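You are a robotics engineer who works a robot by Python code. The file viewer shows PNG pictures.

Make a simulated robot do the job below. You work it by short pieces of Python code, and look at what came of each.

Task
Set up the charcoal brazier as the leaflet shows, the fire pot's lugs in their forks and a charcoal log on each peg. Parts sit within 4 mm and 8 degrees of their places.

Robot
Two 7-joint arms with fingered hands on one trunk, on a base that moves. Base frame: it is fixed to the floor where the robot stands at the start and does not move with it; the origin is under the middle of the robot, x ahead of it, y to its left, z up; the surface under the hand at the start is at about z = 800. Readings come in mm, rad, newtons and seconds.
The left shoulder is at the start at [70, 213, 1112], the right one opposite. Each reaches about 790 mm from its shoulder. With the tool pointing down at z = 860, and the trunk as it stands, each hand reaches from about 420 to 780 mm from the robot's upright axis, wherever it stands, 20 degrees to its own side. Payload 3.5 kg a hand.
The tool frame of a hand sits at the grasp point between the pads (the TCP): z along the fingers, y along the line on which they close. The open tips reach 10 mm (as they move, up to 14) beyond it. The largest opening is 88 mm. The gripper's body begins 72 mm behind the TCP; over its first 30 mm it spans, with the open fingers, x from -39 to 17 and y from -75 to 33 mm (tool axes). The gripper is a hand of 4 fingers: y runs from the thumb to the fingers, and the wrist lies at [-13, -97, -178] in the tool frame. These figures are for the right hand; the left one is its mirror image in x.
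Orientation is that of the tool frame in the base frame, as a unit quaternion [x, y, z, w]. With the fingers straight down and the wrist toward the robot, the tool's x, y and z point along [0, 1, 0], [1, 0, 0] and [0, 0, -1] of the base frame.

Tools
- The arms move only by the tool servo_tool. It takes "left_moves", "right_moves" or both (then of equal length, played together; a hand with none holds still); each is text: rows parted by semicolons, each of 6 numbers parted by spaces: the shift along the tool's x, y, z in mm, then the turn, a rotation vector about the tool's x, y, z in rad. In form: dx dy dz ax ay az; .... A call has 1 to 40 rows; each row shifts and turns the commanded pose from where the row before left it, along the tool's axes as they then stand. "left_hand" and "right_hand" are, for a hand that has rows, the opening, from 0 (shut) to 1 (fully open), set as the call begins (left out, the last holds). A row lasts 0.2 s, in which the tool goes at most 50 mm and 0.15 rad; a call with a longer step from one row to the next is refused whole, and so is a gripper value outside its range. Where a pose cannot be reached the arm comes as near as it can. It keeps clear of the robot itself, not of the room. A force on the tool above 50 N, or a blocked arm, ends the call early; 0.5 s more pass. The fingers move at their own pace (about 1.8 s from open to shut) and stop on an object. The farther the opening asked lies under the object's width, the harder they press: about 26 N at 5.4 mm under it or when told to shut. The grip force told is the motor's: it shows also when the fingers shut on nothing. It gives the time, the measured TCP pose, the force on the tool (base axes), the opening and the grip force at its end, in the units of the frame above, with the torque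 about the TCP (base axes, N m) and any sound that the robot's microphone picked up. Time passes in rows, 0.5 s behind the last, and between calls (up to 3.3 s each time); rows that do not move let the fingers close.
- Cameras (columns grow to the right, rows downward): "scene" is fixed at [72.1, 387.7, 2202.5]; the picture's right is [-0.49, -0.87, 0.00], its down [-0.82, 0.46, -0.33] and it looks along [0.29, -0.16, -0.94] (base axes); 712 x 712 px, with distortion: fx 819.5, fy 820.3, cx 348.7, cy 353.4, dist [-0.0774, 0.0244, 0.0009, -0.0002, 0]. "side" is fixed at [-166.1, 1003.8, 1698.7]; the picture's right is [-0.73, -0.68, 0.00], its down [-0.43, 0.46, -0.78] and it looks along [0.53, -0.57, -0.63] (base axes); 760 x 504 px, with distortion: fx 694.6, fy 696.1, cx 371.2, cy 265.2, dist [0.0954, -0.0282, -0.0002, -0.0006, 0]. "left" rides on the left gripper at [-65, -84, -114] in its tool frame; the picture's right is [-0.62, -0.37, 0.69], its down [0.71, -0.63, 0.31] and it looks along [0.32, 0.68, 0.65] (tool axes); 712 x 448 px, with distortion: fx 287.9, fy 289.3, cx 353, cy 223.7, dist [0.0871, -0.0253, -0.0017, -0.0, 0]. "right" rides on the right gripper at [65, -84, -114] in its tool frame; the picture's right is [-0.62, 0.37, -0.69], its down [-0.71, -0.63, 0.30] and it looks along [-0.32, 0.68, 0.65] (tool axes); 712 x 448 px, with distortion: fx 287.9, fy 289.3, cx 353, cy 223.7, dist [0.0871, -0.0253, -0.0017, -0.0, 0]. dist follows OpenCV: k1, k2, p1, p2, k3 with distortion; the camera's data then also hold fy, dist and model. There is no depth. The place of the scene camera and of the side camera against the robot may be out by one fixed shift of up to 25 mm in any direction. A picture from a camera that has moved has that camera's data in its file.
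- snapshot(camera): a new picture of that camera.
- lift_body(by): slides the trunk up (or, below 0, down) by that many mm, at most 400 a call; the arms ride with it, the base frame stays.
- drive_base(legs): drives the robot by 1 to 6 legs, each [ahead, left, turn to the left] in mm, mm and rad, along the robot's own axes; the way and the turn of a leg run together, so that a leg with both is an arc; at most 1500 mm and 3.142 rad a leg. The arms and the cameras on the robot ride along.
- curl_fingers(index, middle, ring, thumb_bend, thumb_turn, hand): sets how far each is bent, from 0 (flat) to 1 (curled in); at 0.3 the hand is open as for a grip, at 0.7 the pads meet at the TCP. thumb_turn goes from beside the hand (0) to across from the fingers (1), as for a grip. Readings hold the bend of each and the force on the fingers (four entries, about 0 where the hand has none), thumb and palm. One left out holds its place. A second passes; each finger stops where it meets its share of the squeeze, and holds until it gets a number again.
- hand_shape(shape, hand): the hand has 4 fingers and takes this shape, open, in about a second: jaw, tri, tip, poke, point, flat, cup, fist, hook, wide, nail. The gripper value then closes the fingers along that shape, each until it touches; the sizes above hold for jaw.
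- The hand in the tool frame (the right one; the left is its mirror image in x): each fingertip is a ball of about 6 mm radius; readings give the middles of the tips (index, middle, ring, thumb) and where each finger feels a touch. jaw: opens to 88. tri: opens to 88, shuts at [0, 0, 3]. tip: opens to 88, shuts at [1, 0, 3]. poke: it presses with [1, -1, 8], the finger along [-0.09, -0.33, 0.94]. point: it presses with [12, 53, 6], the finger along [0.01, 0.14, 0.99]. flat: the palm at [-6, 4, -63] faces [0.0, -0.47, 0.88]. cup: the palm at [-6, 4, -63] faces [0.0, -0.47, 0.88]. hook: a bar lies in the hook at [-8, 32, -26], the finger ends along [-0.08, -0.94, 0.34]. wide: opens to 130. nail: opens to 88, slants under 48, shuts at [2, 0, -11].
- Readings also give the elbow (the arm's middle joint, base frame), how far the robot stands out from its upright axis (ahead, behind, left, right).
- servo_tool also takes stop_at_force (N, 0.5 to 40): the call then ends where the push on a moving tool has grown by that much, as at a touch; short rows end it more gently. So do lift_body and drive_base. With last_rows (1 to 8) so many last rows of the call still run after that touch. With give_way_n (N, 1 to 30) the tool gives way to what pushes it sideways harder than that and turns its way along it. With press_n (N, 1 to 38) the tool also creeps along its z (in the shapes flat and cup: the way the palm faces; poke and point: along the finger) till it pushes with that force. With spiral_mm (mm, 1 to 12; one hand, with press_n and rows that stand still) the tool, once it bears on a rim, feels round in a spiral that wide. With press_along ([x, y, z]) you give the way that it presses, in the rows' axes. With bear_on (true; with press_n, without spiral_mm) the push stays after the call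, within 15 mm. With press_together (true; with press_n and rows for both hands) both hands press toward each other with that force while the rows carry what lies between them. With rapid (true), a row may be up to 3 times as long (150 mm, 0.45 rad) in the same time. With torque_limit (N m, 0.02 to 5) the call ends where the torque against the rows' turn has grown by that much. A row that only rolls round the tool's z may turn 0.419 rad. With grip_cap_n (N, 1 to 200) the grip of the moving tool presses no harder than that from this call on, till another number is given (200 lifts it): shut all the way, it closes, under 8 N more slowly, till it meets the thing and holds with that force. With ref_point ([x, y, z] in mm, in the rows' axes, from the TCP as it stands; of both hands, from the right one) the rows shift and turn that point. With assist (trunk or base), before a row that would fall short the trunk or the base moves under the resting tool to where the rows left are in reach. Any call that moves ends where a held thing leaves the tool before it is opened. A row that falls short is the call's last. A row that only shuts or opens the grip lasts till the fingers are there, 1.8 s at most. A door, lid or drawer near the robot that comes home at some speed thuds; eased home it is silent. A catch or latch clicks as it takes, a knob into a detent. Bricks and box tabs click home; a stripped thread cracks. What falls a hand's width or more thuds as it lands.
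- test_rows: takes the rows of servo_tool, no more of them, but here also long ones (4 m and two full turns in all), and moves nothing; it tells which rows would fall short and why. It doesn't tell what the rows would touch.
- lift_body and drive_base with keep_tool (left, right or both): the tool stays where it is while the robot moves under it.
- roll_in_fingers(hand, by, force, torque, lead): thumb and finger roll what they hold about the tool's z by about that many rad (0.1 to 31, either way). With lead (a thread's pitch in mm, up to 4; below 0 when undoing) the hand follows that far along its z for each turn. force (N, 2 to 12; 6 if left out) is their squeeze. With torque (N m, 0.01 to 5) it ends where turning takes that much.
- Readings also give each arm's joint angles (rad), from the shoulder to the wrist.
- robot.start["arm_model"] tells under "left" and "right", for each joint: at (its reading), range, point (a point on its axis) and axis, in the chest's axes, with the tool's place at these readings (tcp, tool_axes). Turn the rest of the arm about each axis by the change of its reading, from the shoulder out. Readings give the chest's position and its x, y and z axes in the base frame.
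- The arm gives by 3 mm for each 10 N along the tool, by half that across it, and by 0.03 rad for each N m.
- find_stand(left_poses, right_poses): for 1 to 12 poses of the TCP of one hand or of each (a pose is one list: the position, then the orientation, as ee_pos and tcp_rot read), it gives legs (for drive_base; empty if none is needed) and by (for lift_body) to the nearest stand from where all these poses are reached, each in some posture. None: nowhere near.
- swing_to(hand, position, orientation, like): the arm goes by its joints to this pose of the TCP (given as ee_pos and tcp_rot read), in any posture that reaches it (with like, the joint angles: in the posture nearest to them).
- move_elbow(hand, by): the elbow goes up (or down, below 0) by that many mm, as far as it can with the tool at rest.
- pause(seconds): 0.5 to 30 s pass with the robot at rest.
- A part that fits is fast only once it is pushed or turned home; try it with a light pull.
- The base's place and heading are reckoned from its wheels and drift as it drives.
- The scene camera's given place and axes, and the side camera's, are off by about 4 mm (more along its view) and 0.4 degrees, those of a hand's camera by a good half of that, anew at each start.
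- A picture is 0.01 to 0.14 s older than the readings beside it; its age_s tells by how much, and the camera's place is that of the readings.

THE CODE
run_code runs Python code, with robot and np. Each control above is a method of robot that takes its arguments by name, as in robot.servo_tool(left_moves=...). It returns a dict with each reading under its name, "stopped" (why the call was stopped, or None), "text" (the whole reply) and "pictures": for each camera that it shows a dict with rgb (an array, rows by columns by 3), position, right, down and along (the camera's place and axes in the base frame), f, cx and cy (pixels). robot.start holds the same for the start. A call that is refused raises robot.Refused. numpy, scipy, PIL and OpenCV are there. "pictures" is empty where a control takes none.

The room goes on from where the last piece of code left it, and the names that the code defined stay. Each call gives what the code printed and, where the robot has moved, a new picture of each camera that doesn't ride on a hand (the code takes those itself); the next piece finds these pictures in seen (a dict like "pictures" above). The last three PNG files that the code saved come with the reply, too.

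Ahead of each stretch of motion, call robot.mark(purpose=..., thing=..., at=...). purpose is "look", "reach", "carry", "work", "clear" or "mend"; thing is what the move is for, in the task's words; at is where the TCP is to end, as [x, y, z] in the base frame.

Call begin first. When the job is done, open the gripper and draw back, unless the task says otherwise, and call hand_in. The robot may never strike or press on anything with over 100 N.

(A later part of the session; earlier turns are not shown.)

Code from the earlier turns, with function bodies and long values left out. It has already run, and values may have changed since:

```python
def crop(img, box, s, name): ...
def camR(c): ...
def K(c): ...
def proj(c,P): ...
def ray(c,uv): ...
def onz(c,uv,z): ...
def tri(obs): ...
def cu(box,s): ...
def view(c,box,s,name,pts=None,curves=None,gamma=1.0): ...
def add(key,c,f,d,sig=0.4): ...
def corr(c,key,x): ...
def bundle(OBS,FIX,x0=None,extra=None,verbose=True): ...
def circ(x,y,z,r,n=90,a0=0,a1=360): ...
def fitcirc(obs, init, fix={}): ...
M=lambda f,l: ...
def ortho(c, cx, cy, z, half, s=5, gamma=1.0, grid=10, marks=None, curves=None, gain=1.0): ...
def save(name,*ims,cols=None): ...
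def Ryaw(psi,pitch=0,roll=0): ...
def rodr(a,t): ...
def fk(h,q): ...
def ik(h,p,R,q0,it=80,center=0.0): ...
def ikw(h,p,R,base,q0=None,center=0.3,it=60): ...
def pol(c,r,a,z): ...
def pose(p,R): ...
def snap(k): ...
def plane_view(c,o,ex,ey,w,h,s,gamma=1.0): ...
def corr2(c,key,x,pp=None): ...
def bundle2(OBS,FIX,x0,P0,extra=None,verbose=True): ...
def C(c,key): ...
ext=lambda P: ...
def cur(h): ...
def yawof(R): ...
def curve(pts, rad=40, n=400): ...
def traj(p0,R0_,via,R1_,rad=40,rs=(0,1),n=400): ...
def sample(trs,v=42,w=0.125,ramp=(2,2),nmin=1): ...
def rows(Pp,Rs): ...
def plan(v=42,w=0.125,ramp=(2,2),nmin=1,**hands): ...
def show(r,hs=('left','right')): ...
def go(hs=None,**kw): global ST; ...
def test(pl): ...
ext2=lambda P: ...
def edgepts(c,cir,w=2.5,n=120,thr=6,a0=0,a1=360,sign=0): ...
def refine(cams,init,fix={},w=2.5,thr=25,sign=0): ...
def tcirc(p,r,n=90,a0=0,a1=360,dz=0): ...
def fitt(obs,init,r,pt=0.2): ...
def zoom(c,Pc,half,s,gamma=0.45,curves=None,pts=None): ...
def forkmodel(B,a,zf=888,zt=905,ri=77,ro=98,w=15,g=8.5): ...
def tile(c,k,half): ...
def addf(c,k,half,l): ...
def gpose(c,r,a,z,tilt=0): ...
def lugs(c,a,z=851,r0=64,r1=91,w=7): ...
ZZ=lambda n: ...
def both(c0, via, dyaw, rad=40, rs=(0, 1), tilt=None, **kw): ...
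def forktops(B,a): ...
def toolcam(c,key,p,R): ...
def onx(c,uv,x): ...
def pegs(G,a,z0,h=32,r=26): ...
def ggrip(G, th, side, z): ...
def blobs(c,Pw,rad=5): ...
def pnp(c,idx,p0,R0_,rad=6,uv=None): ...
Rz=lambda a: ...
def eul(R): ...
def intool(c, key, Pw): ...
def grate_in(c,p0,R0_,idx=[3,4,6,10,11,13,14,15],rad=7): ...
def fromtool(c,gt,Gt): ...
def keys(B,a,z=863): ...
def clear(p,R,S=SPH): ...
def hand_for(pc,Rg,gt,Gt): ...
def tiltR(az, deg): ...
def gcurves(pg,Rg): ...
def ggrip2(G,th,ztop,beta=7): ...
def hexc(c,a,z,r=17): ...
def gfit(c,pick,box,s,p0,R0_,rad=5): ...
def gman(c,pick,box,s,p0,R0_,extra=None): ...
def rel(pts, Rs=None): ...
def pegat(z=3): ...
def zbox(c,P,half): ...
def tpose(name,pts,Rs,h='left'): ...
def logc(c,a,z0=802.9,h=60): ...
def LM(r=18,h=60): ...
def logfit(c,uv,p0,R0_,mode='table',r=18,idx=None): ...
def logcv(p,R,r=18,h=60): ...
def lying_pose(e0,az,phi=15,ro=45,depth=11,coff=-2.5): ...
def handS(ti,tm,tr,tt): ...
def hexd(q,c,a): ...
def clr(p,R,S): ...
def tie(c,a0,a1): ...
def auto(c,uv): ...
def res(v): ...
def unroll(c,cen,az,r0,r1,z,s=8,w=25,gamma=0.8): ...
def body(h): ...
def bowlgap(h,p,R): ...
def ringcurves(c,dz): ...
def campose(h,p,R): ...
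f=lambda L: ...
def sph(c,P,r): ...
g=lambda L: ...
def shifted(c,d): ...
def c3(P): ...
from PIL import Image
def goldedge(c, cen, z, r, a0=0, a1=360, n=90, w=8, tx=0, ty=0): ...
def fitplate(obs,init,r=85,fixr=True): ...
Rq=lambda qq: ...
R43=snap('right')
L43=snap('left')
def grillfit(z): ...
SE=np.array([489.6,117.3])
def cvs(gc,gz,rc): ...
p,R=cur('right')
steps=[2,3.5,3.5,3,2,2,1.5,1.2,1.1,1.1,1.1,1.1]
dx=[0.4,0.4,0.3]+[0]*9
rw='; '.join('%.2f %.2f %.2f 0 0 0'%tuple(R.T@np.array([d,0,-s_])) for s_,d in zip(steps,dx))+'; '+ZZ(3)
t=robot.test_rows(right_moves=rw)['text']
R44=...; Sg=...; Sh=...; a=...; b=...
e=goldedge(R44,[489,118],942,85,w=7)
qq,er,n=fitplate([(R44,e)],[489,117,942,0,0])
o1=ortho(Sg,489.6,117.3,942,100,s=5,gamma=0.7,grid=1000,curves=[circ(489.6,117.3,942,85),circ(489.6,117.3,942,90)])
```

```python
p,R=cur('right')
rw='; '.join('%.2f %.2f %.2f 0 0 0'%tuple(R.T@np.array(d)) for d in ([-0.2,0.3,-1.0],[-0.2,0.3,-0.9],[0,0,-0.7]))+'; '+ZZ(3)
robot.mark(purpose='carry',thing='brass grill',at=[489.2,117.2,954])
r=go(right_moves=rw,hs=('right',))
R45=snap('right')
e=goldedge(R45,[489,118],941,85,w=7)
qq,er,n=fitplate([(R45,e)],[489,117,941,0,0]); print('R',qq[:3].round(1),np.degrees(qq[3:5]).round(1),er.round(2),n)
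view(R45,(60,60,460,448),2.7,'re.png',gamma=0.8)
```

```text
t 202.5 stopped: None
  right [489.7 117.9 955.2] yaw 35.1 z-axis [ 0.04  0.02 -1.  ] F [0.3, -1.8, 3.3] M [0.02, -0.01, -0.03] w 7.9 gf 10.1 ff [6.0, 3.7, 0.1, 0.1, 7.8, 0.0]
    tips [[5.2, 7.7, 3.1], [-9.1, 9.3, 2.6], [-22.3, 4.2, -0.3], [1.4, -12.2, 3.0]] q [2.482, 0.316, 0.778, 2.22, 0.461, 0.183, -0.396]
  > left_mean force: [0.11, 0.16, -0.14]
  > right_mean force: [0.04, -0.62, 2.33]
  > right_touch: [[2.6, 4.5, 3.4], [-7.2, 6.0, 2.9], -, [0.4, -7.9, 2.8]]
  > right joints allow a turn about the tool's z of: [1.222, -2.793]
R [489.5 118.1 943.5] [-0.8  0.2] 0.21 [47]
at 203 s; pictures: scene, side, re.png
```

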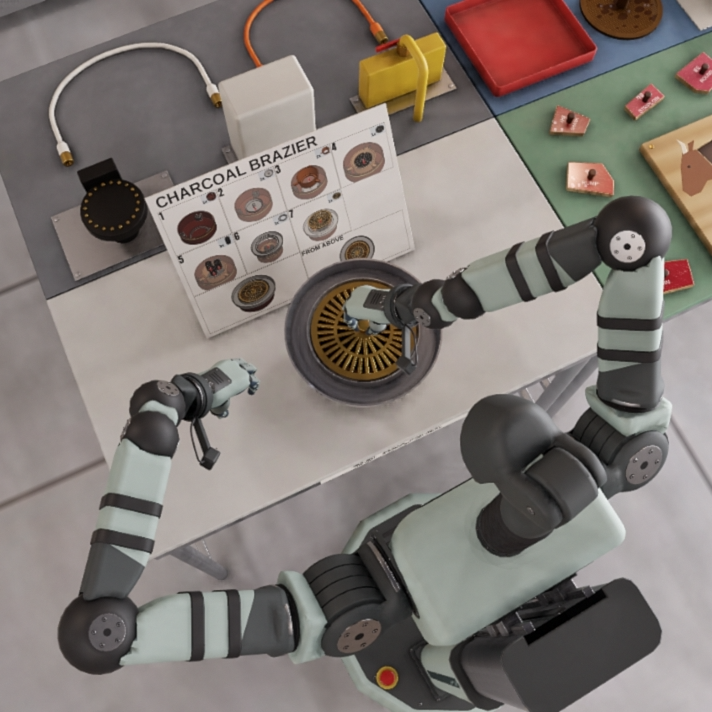

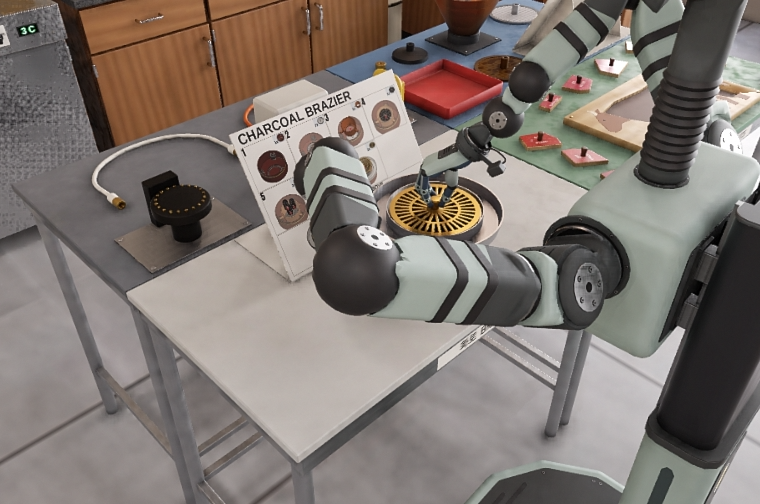

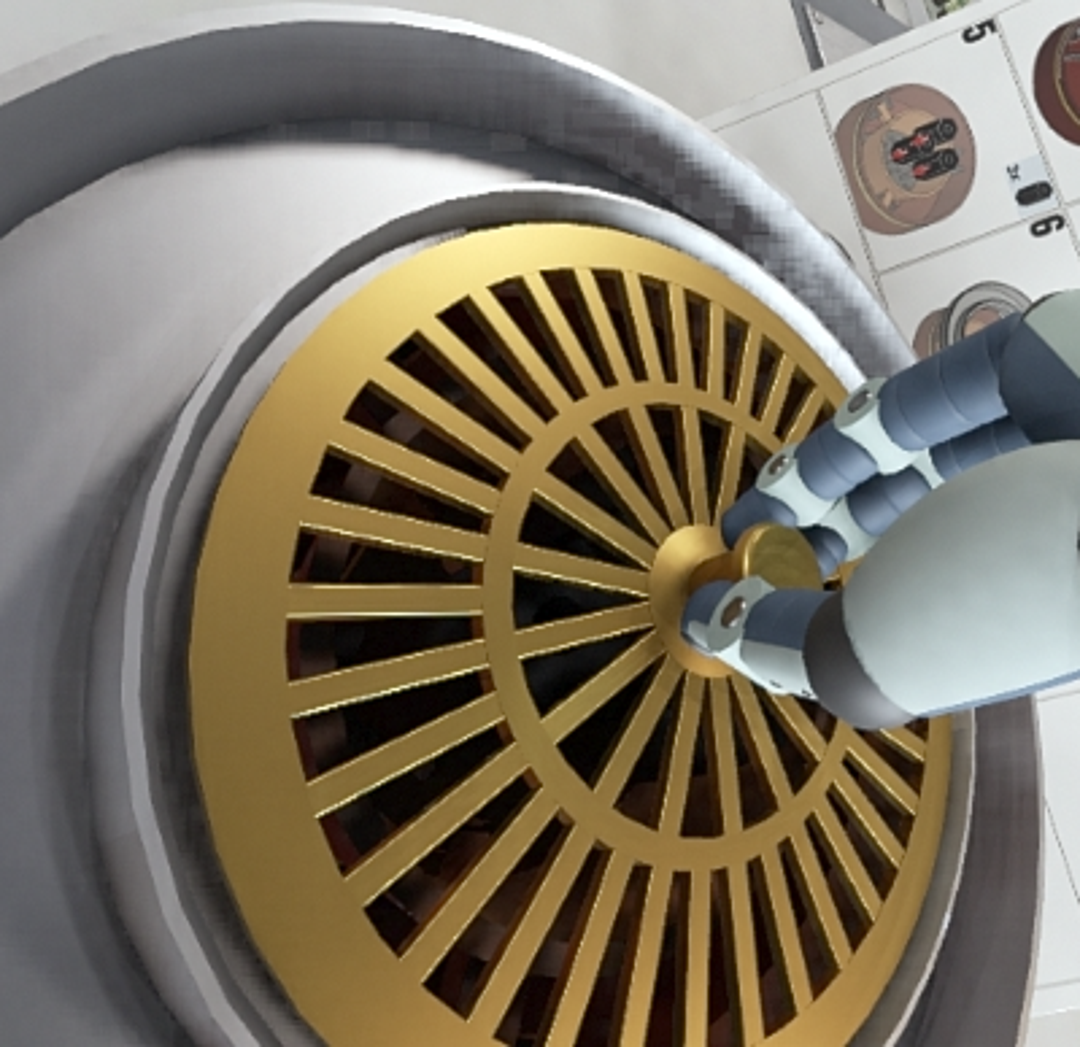

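```python
p,R=cur('right')
pl=plan(v=40,w=0.1,ramp=(3,3),right=dict(via=[[p[0],p[1],1012],[470,-125,1025]],R1_=Ryaw(35),rad=25,rs=(0.25,1)))
rw=ZZ(3)+'; '+pl['right_moves']
print(rw)
t=robot.test_rows(right_moves=rw)['text']; print(t)
if 'every row is in reach' in t:
    robot.mark(purpose='clear',thing='brass grill',at=[470,-125,1025])
    r=go(right_moves=rw,right_hand=0.55,hs=('left','right'))
    R46=snap('right');L46=snap('left');Sg=C(snap('scene'),'scene');Sh=C(snap('side'),'side')
    view(R46,(0,0,712,448),2,'re.png',gamma=0.8)
    view(L46,(260,0,500,240),4.5,'le.png',gamma=0.8)
    o1=ortho(Sg,489.6,117.3,942,140,s=4,gamma=0.7,grid=1000,curves=[circ(489.6,117.3,942,85),circ(489.6,117.3,942,128.5)])
    save('se.png',o1)
```

```text
0 0 0 0 0 0; 0 0 0 0 0 0; 0 0 0 0 0 0; -0.002 0.392 -9.116 0.00000 0.00000 0.00000; -0.004 0.784 -18.232 0.00000 0.00000 0.00000; -6.154 -4.024 -25.312 0.00000 0.00000 0.00000; -27.121 -22.220 -7.571 0.00221 0.00001 0.00007; -28.038 -23.186 -2.885 0.00651 0.00003 0.00020; -28.043 -23.199 -2.735 0.00830 0.00004 0.00025; -28.049 -23.213 -2.543 0.00890 0.00004 0.00027; -28.055 -23.228 -2.338 0.00830 0.00004 0.00025; -21.046 -17.429 -1.609 0.00512 0.00002 0.00016; -14.032 -11.623 -1.014 0.00260 0.00001 0.00008; -7.017 -5.812 -0.492 0.00100 0.00000 0.00003
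every row is in reach
right fingertips at the last pose, as now bent (base frame): [[474.0, -116.0, 1021.0], [483.0, -127.0, 1021.0], [487.0, -141.0, 1024.0], [460.0, -131.0, 1021.0]]
t 208.6 stopped: None
  left [ 462.2  349.4 1003.5] yaw -71.8 z-axis [-0. -0. -1.] F [-0.5, -0.7, -1.0] M [0.01, 0.0, -0.01] w 35.9 gf 0.0 ff [0.1, 0.1, 0.0, 0.0, 0.0, 0.0]
    tips [[-5.4, 25.8, 3.9], [9.5, 25.9, 3.7], [23.1, 25.4, 0.4], [0.9, -26.2, 3.5]] q [2.613, 1.073, 0.724, 2.082, 0.742, -0.597, -1.625]
  right [ 470.4 -124.8 1022.8] yaw 35.2 z-axis [-0. -0. -1.] F [-0.7, 0.0, 0.0] M [0.01, -0.01, -0.01] w 46.5 gf 0.0 ff [0.1, 0.0, 0.1, 0.0, 0.0, 0.0]
    tips [[4.4, 30.2, 2.9], [-10.3, 30.2, 2.6], [-23.6, 30.8, 0.7], [-0.1, -29.3, 2.7]] q [2.815, 1.243, 0.73, 2.185, 1.033, -0.293, -1.171]
  > right joints allow a turn about the tool's z of: [4.189, -2.967]
at 209 s; pictures: scene, side, re.png, le.png, se.png
```

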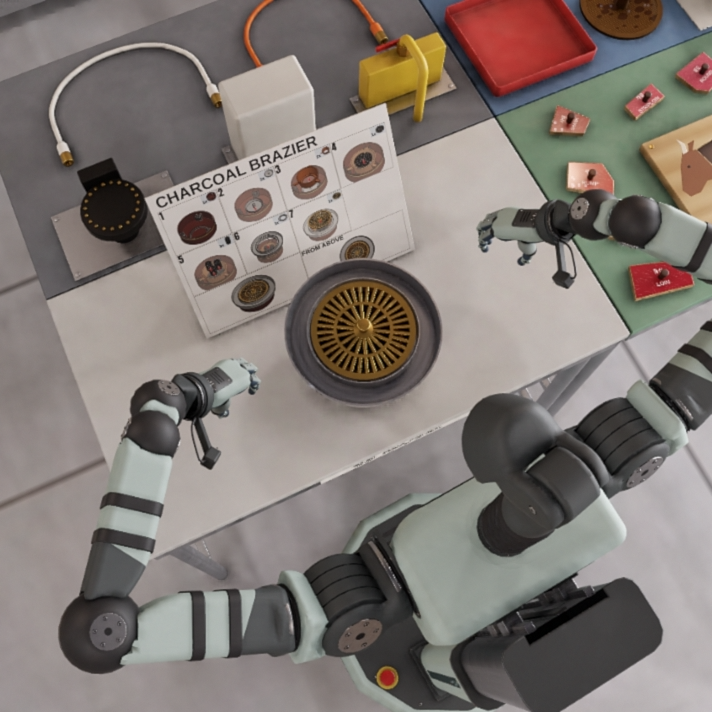

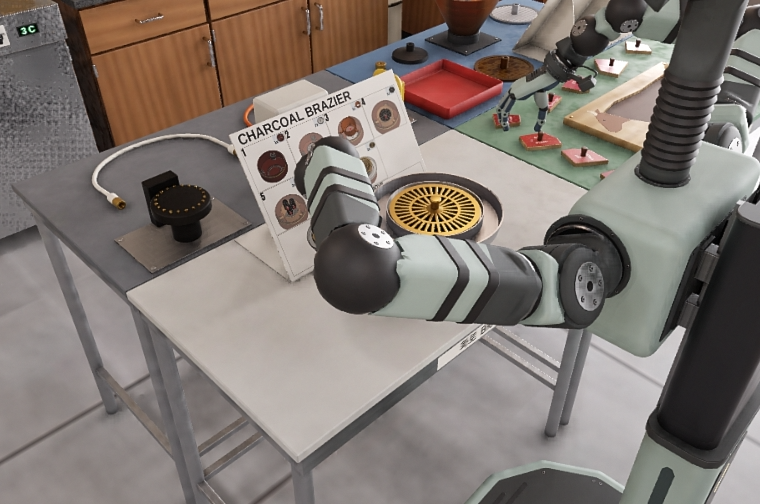

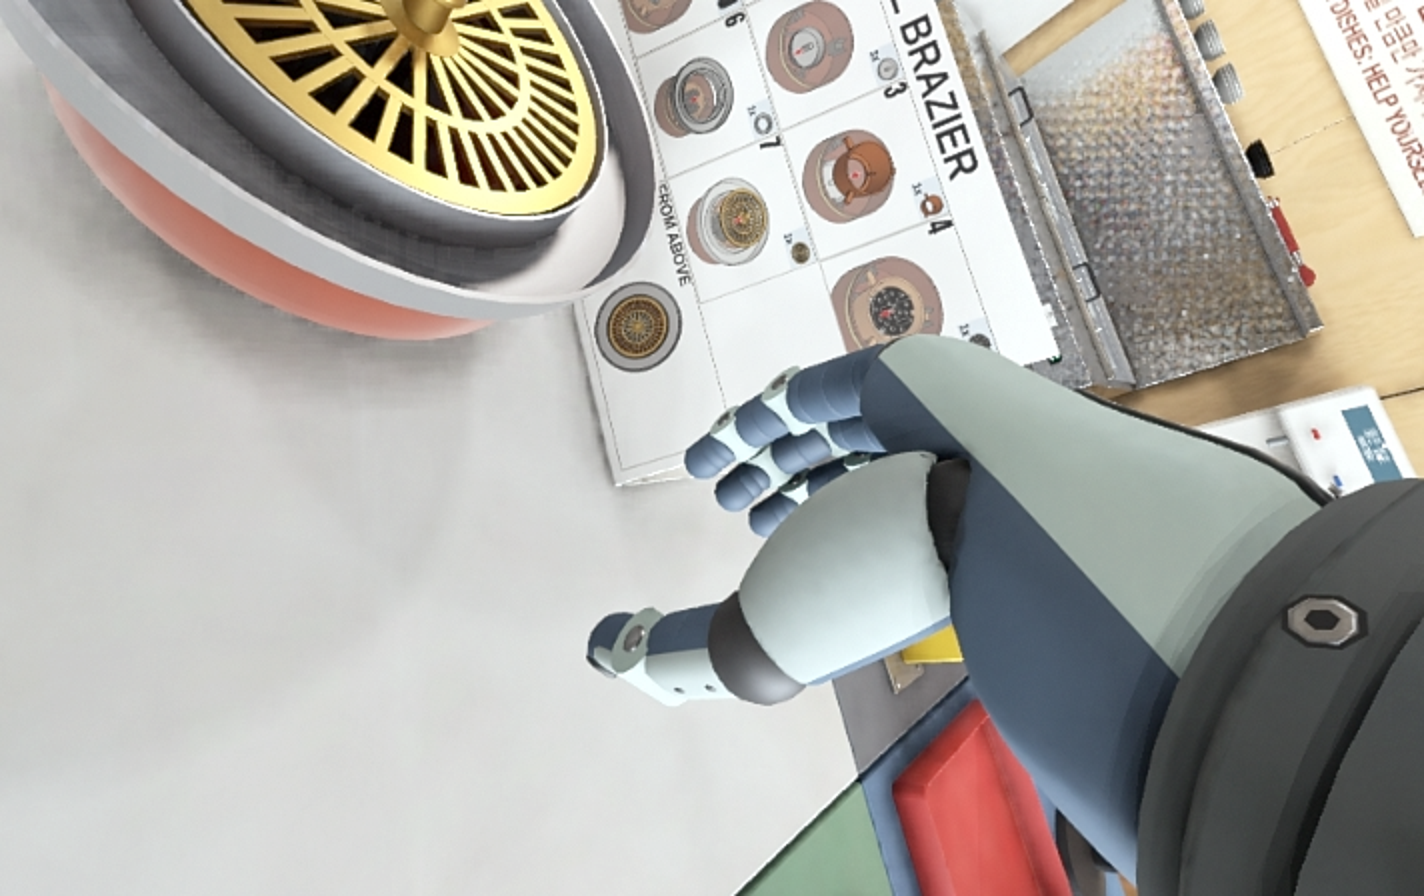

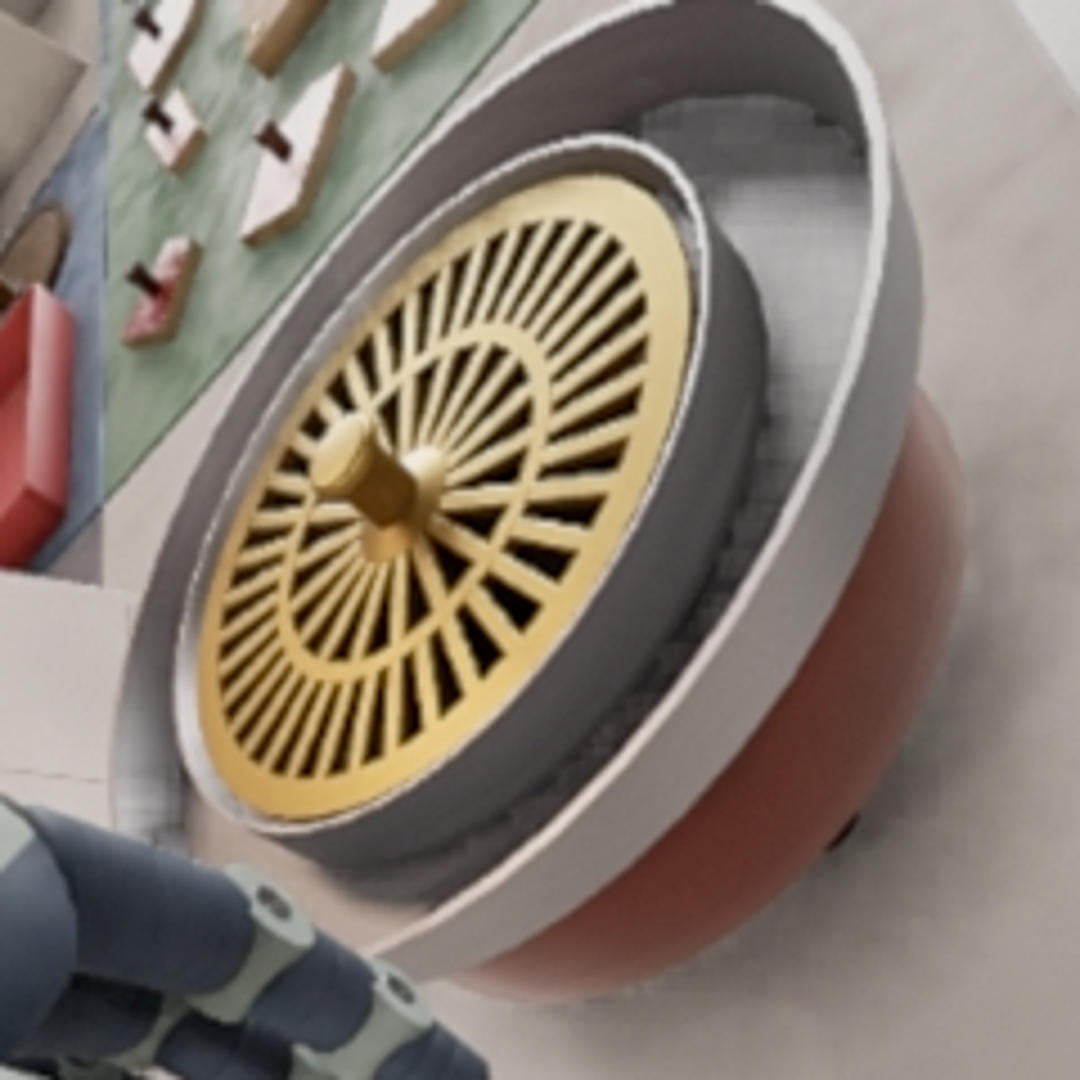

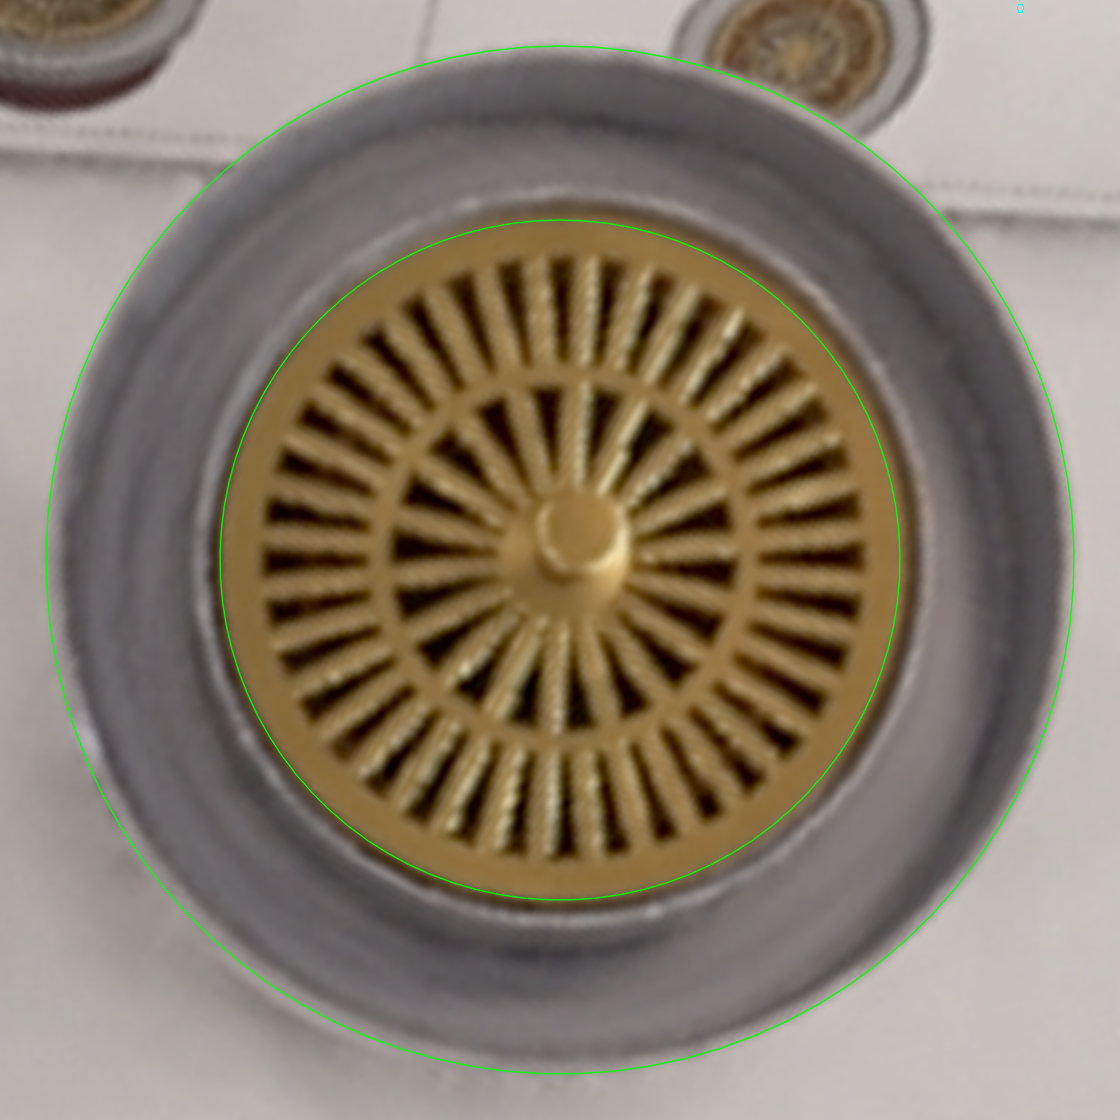

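```python
def walls(c,a0,a1):
    return edgepts(c,[489.6,117.3,941.8,125],w=2,thr=15,a0=a0,a1=a1)
eS=goldedge(Sg,[489.6,117.3],941,85,w=6); eD=goldedge(Sh,[489.6,117.3],941,85,w=6,a0=-150,a1=30)
qq,er,n=fitplate([(Sg,eS),(Sh,eD)],[489.6,117.3,941,0,0],fixr=False); print('grill fixed cams',qq[:3].round(1),np.degrees(qq[3:5]).round(1),qq[5].round(1),er.round(2),n)
print('grill inner edge scene',refine([(Sg,0,360)],[489.6,116.8,941.5,75],fix={2:941.5},thr=15))
view(L46,(260,0,500,240),4.5,'le.png',gamma=0.8,curves=[circ(489.8,117.2,941.8,125),circ(489.8,117.2,941.8,128.5),circ(489.8,117.2,943.5,89.5),circ(489.8,116.9,941,85)])
s0=robot.start['pictures']['scene']['rgb']; s1=Sg['rgb']
d=np.abs(s0.astype(float)-s1.astype(float)).max(2)
save('se.png',np.array(s0),np.array(s1),np.dstack([np.clip(d*3,0,255)]*3).astype(np.uint8))
```

```text
grill fixed cams [490.7 115.9 938.2] [ 0.4 -2.9] 86.8 0.28 [90, 28]
grill inner edge scene (array([490.23, 116.34, 941.5 ,  75.33]), np.float64(0.4), [97])
at 209 s; pictures: le.png
```

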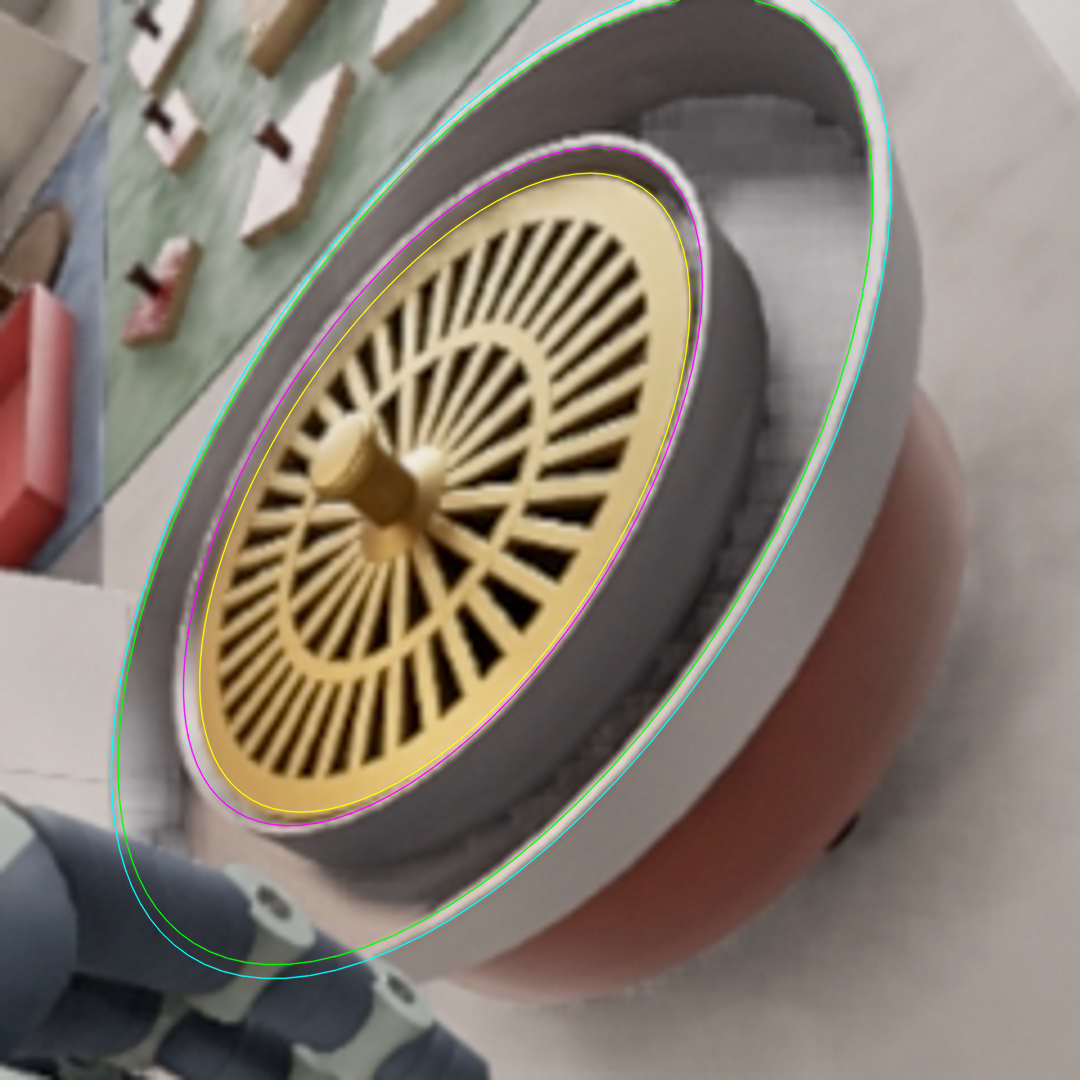

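```python
Image.fromarray(np.hstack([np.array(s0),np.array(s1)])).save('cmp.png')
Image.fromarray(np.clip(d*3,0,255).astype(np.uint8)).convert('RGB').save('diff.png')
```

```text
at 209 s; pictures: cmp.png, diff.png
```

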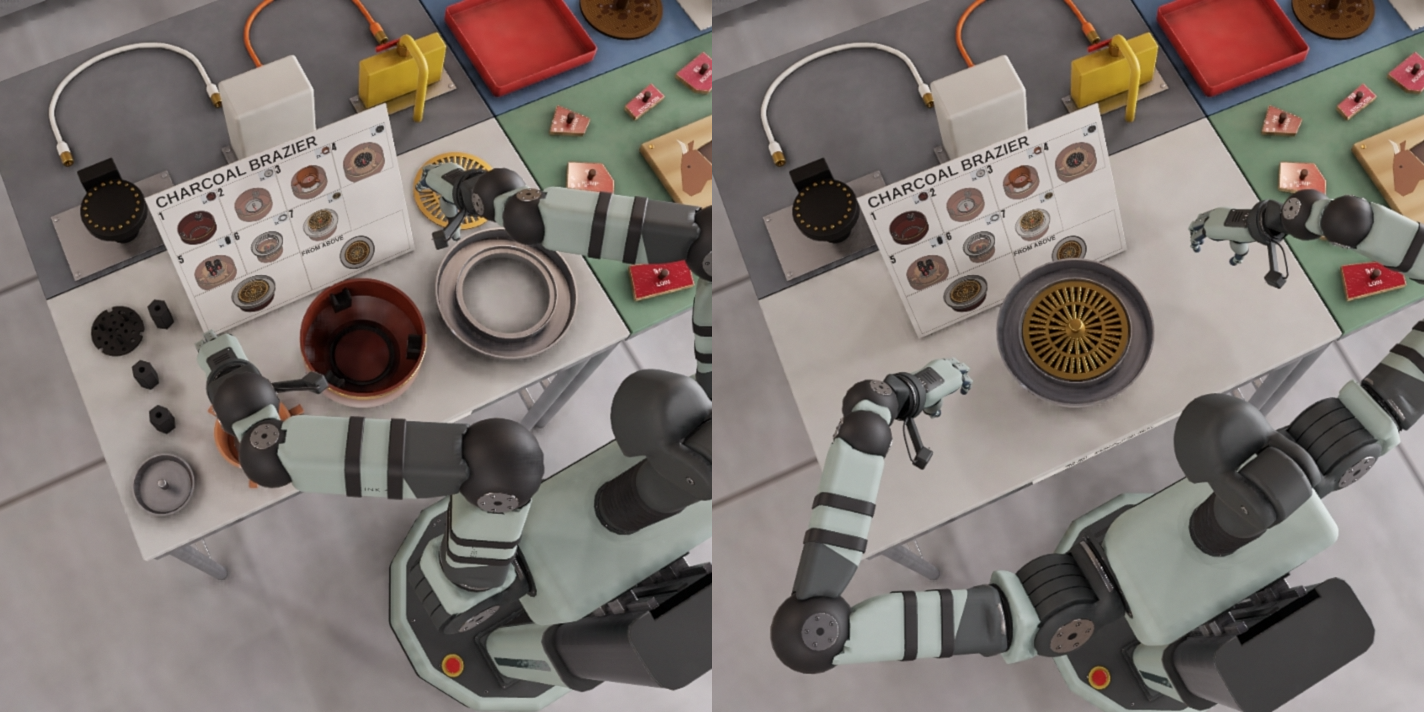

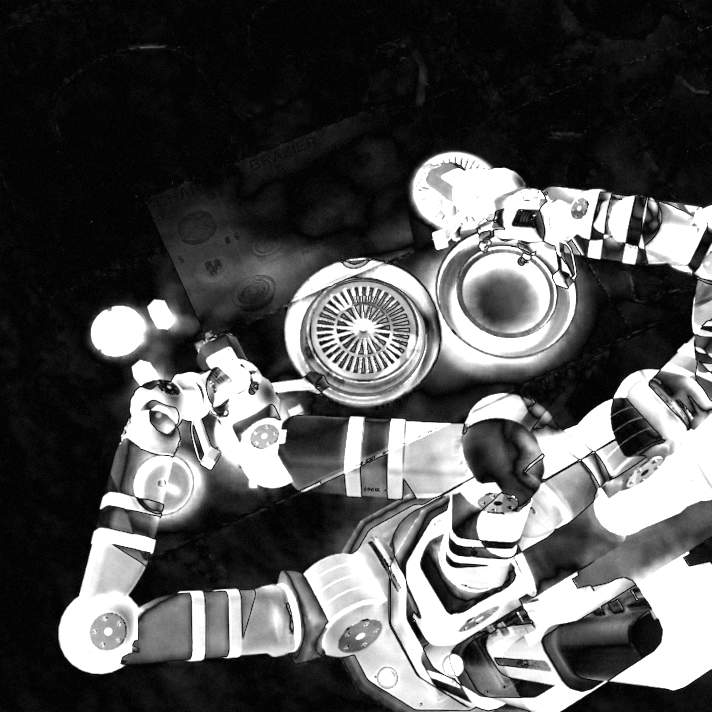

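Request:
hand_in()

```text
Handed in.
```

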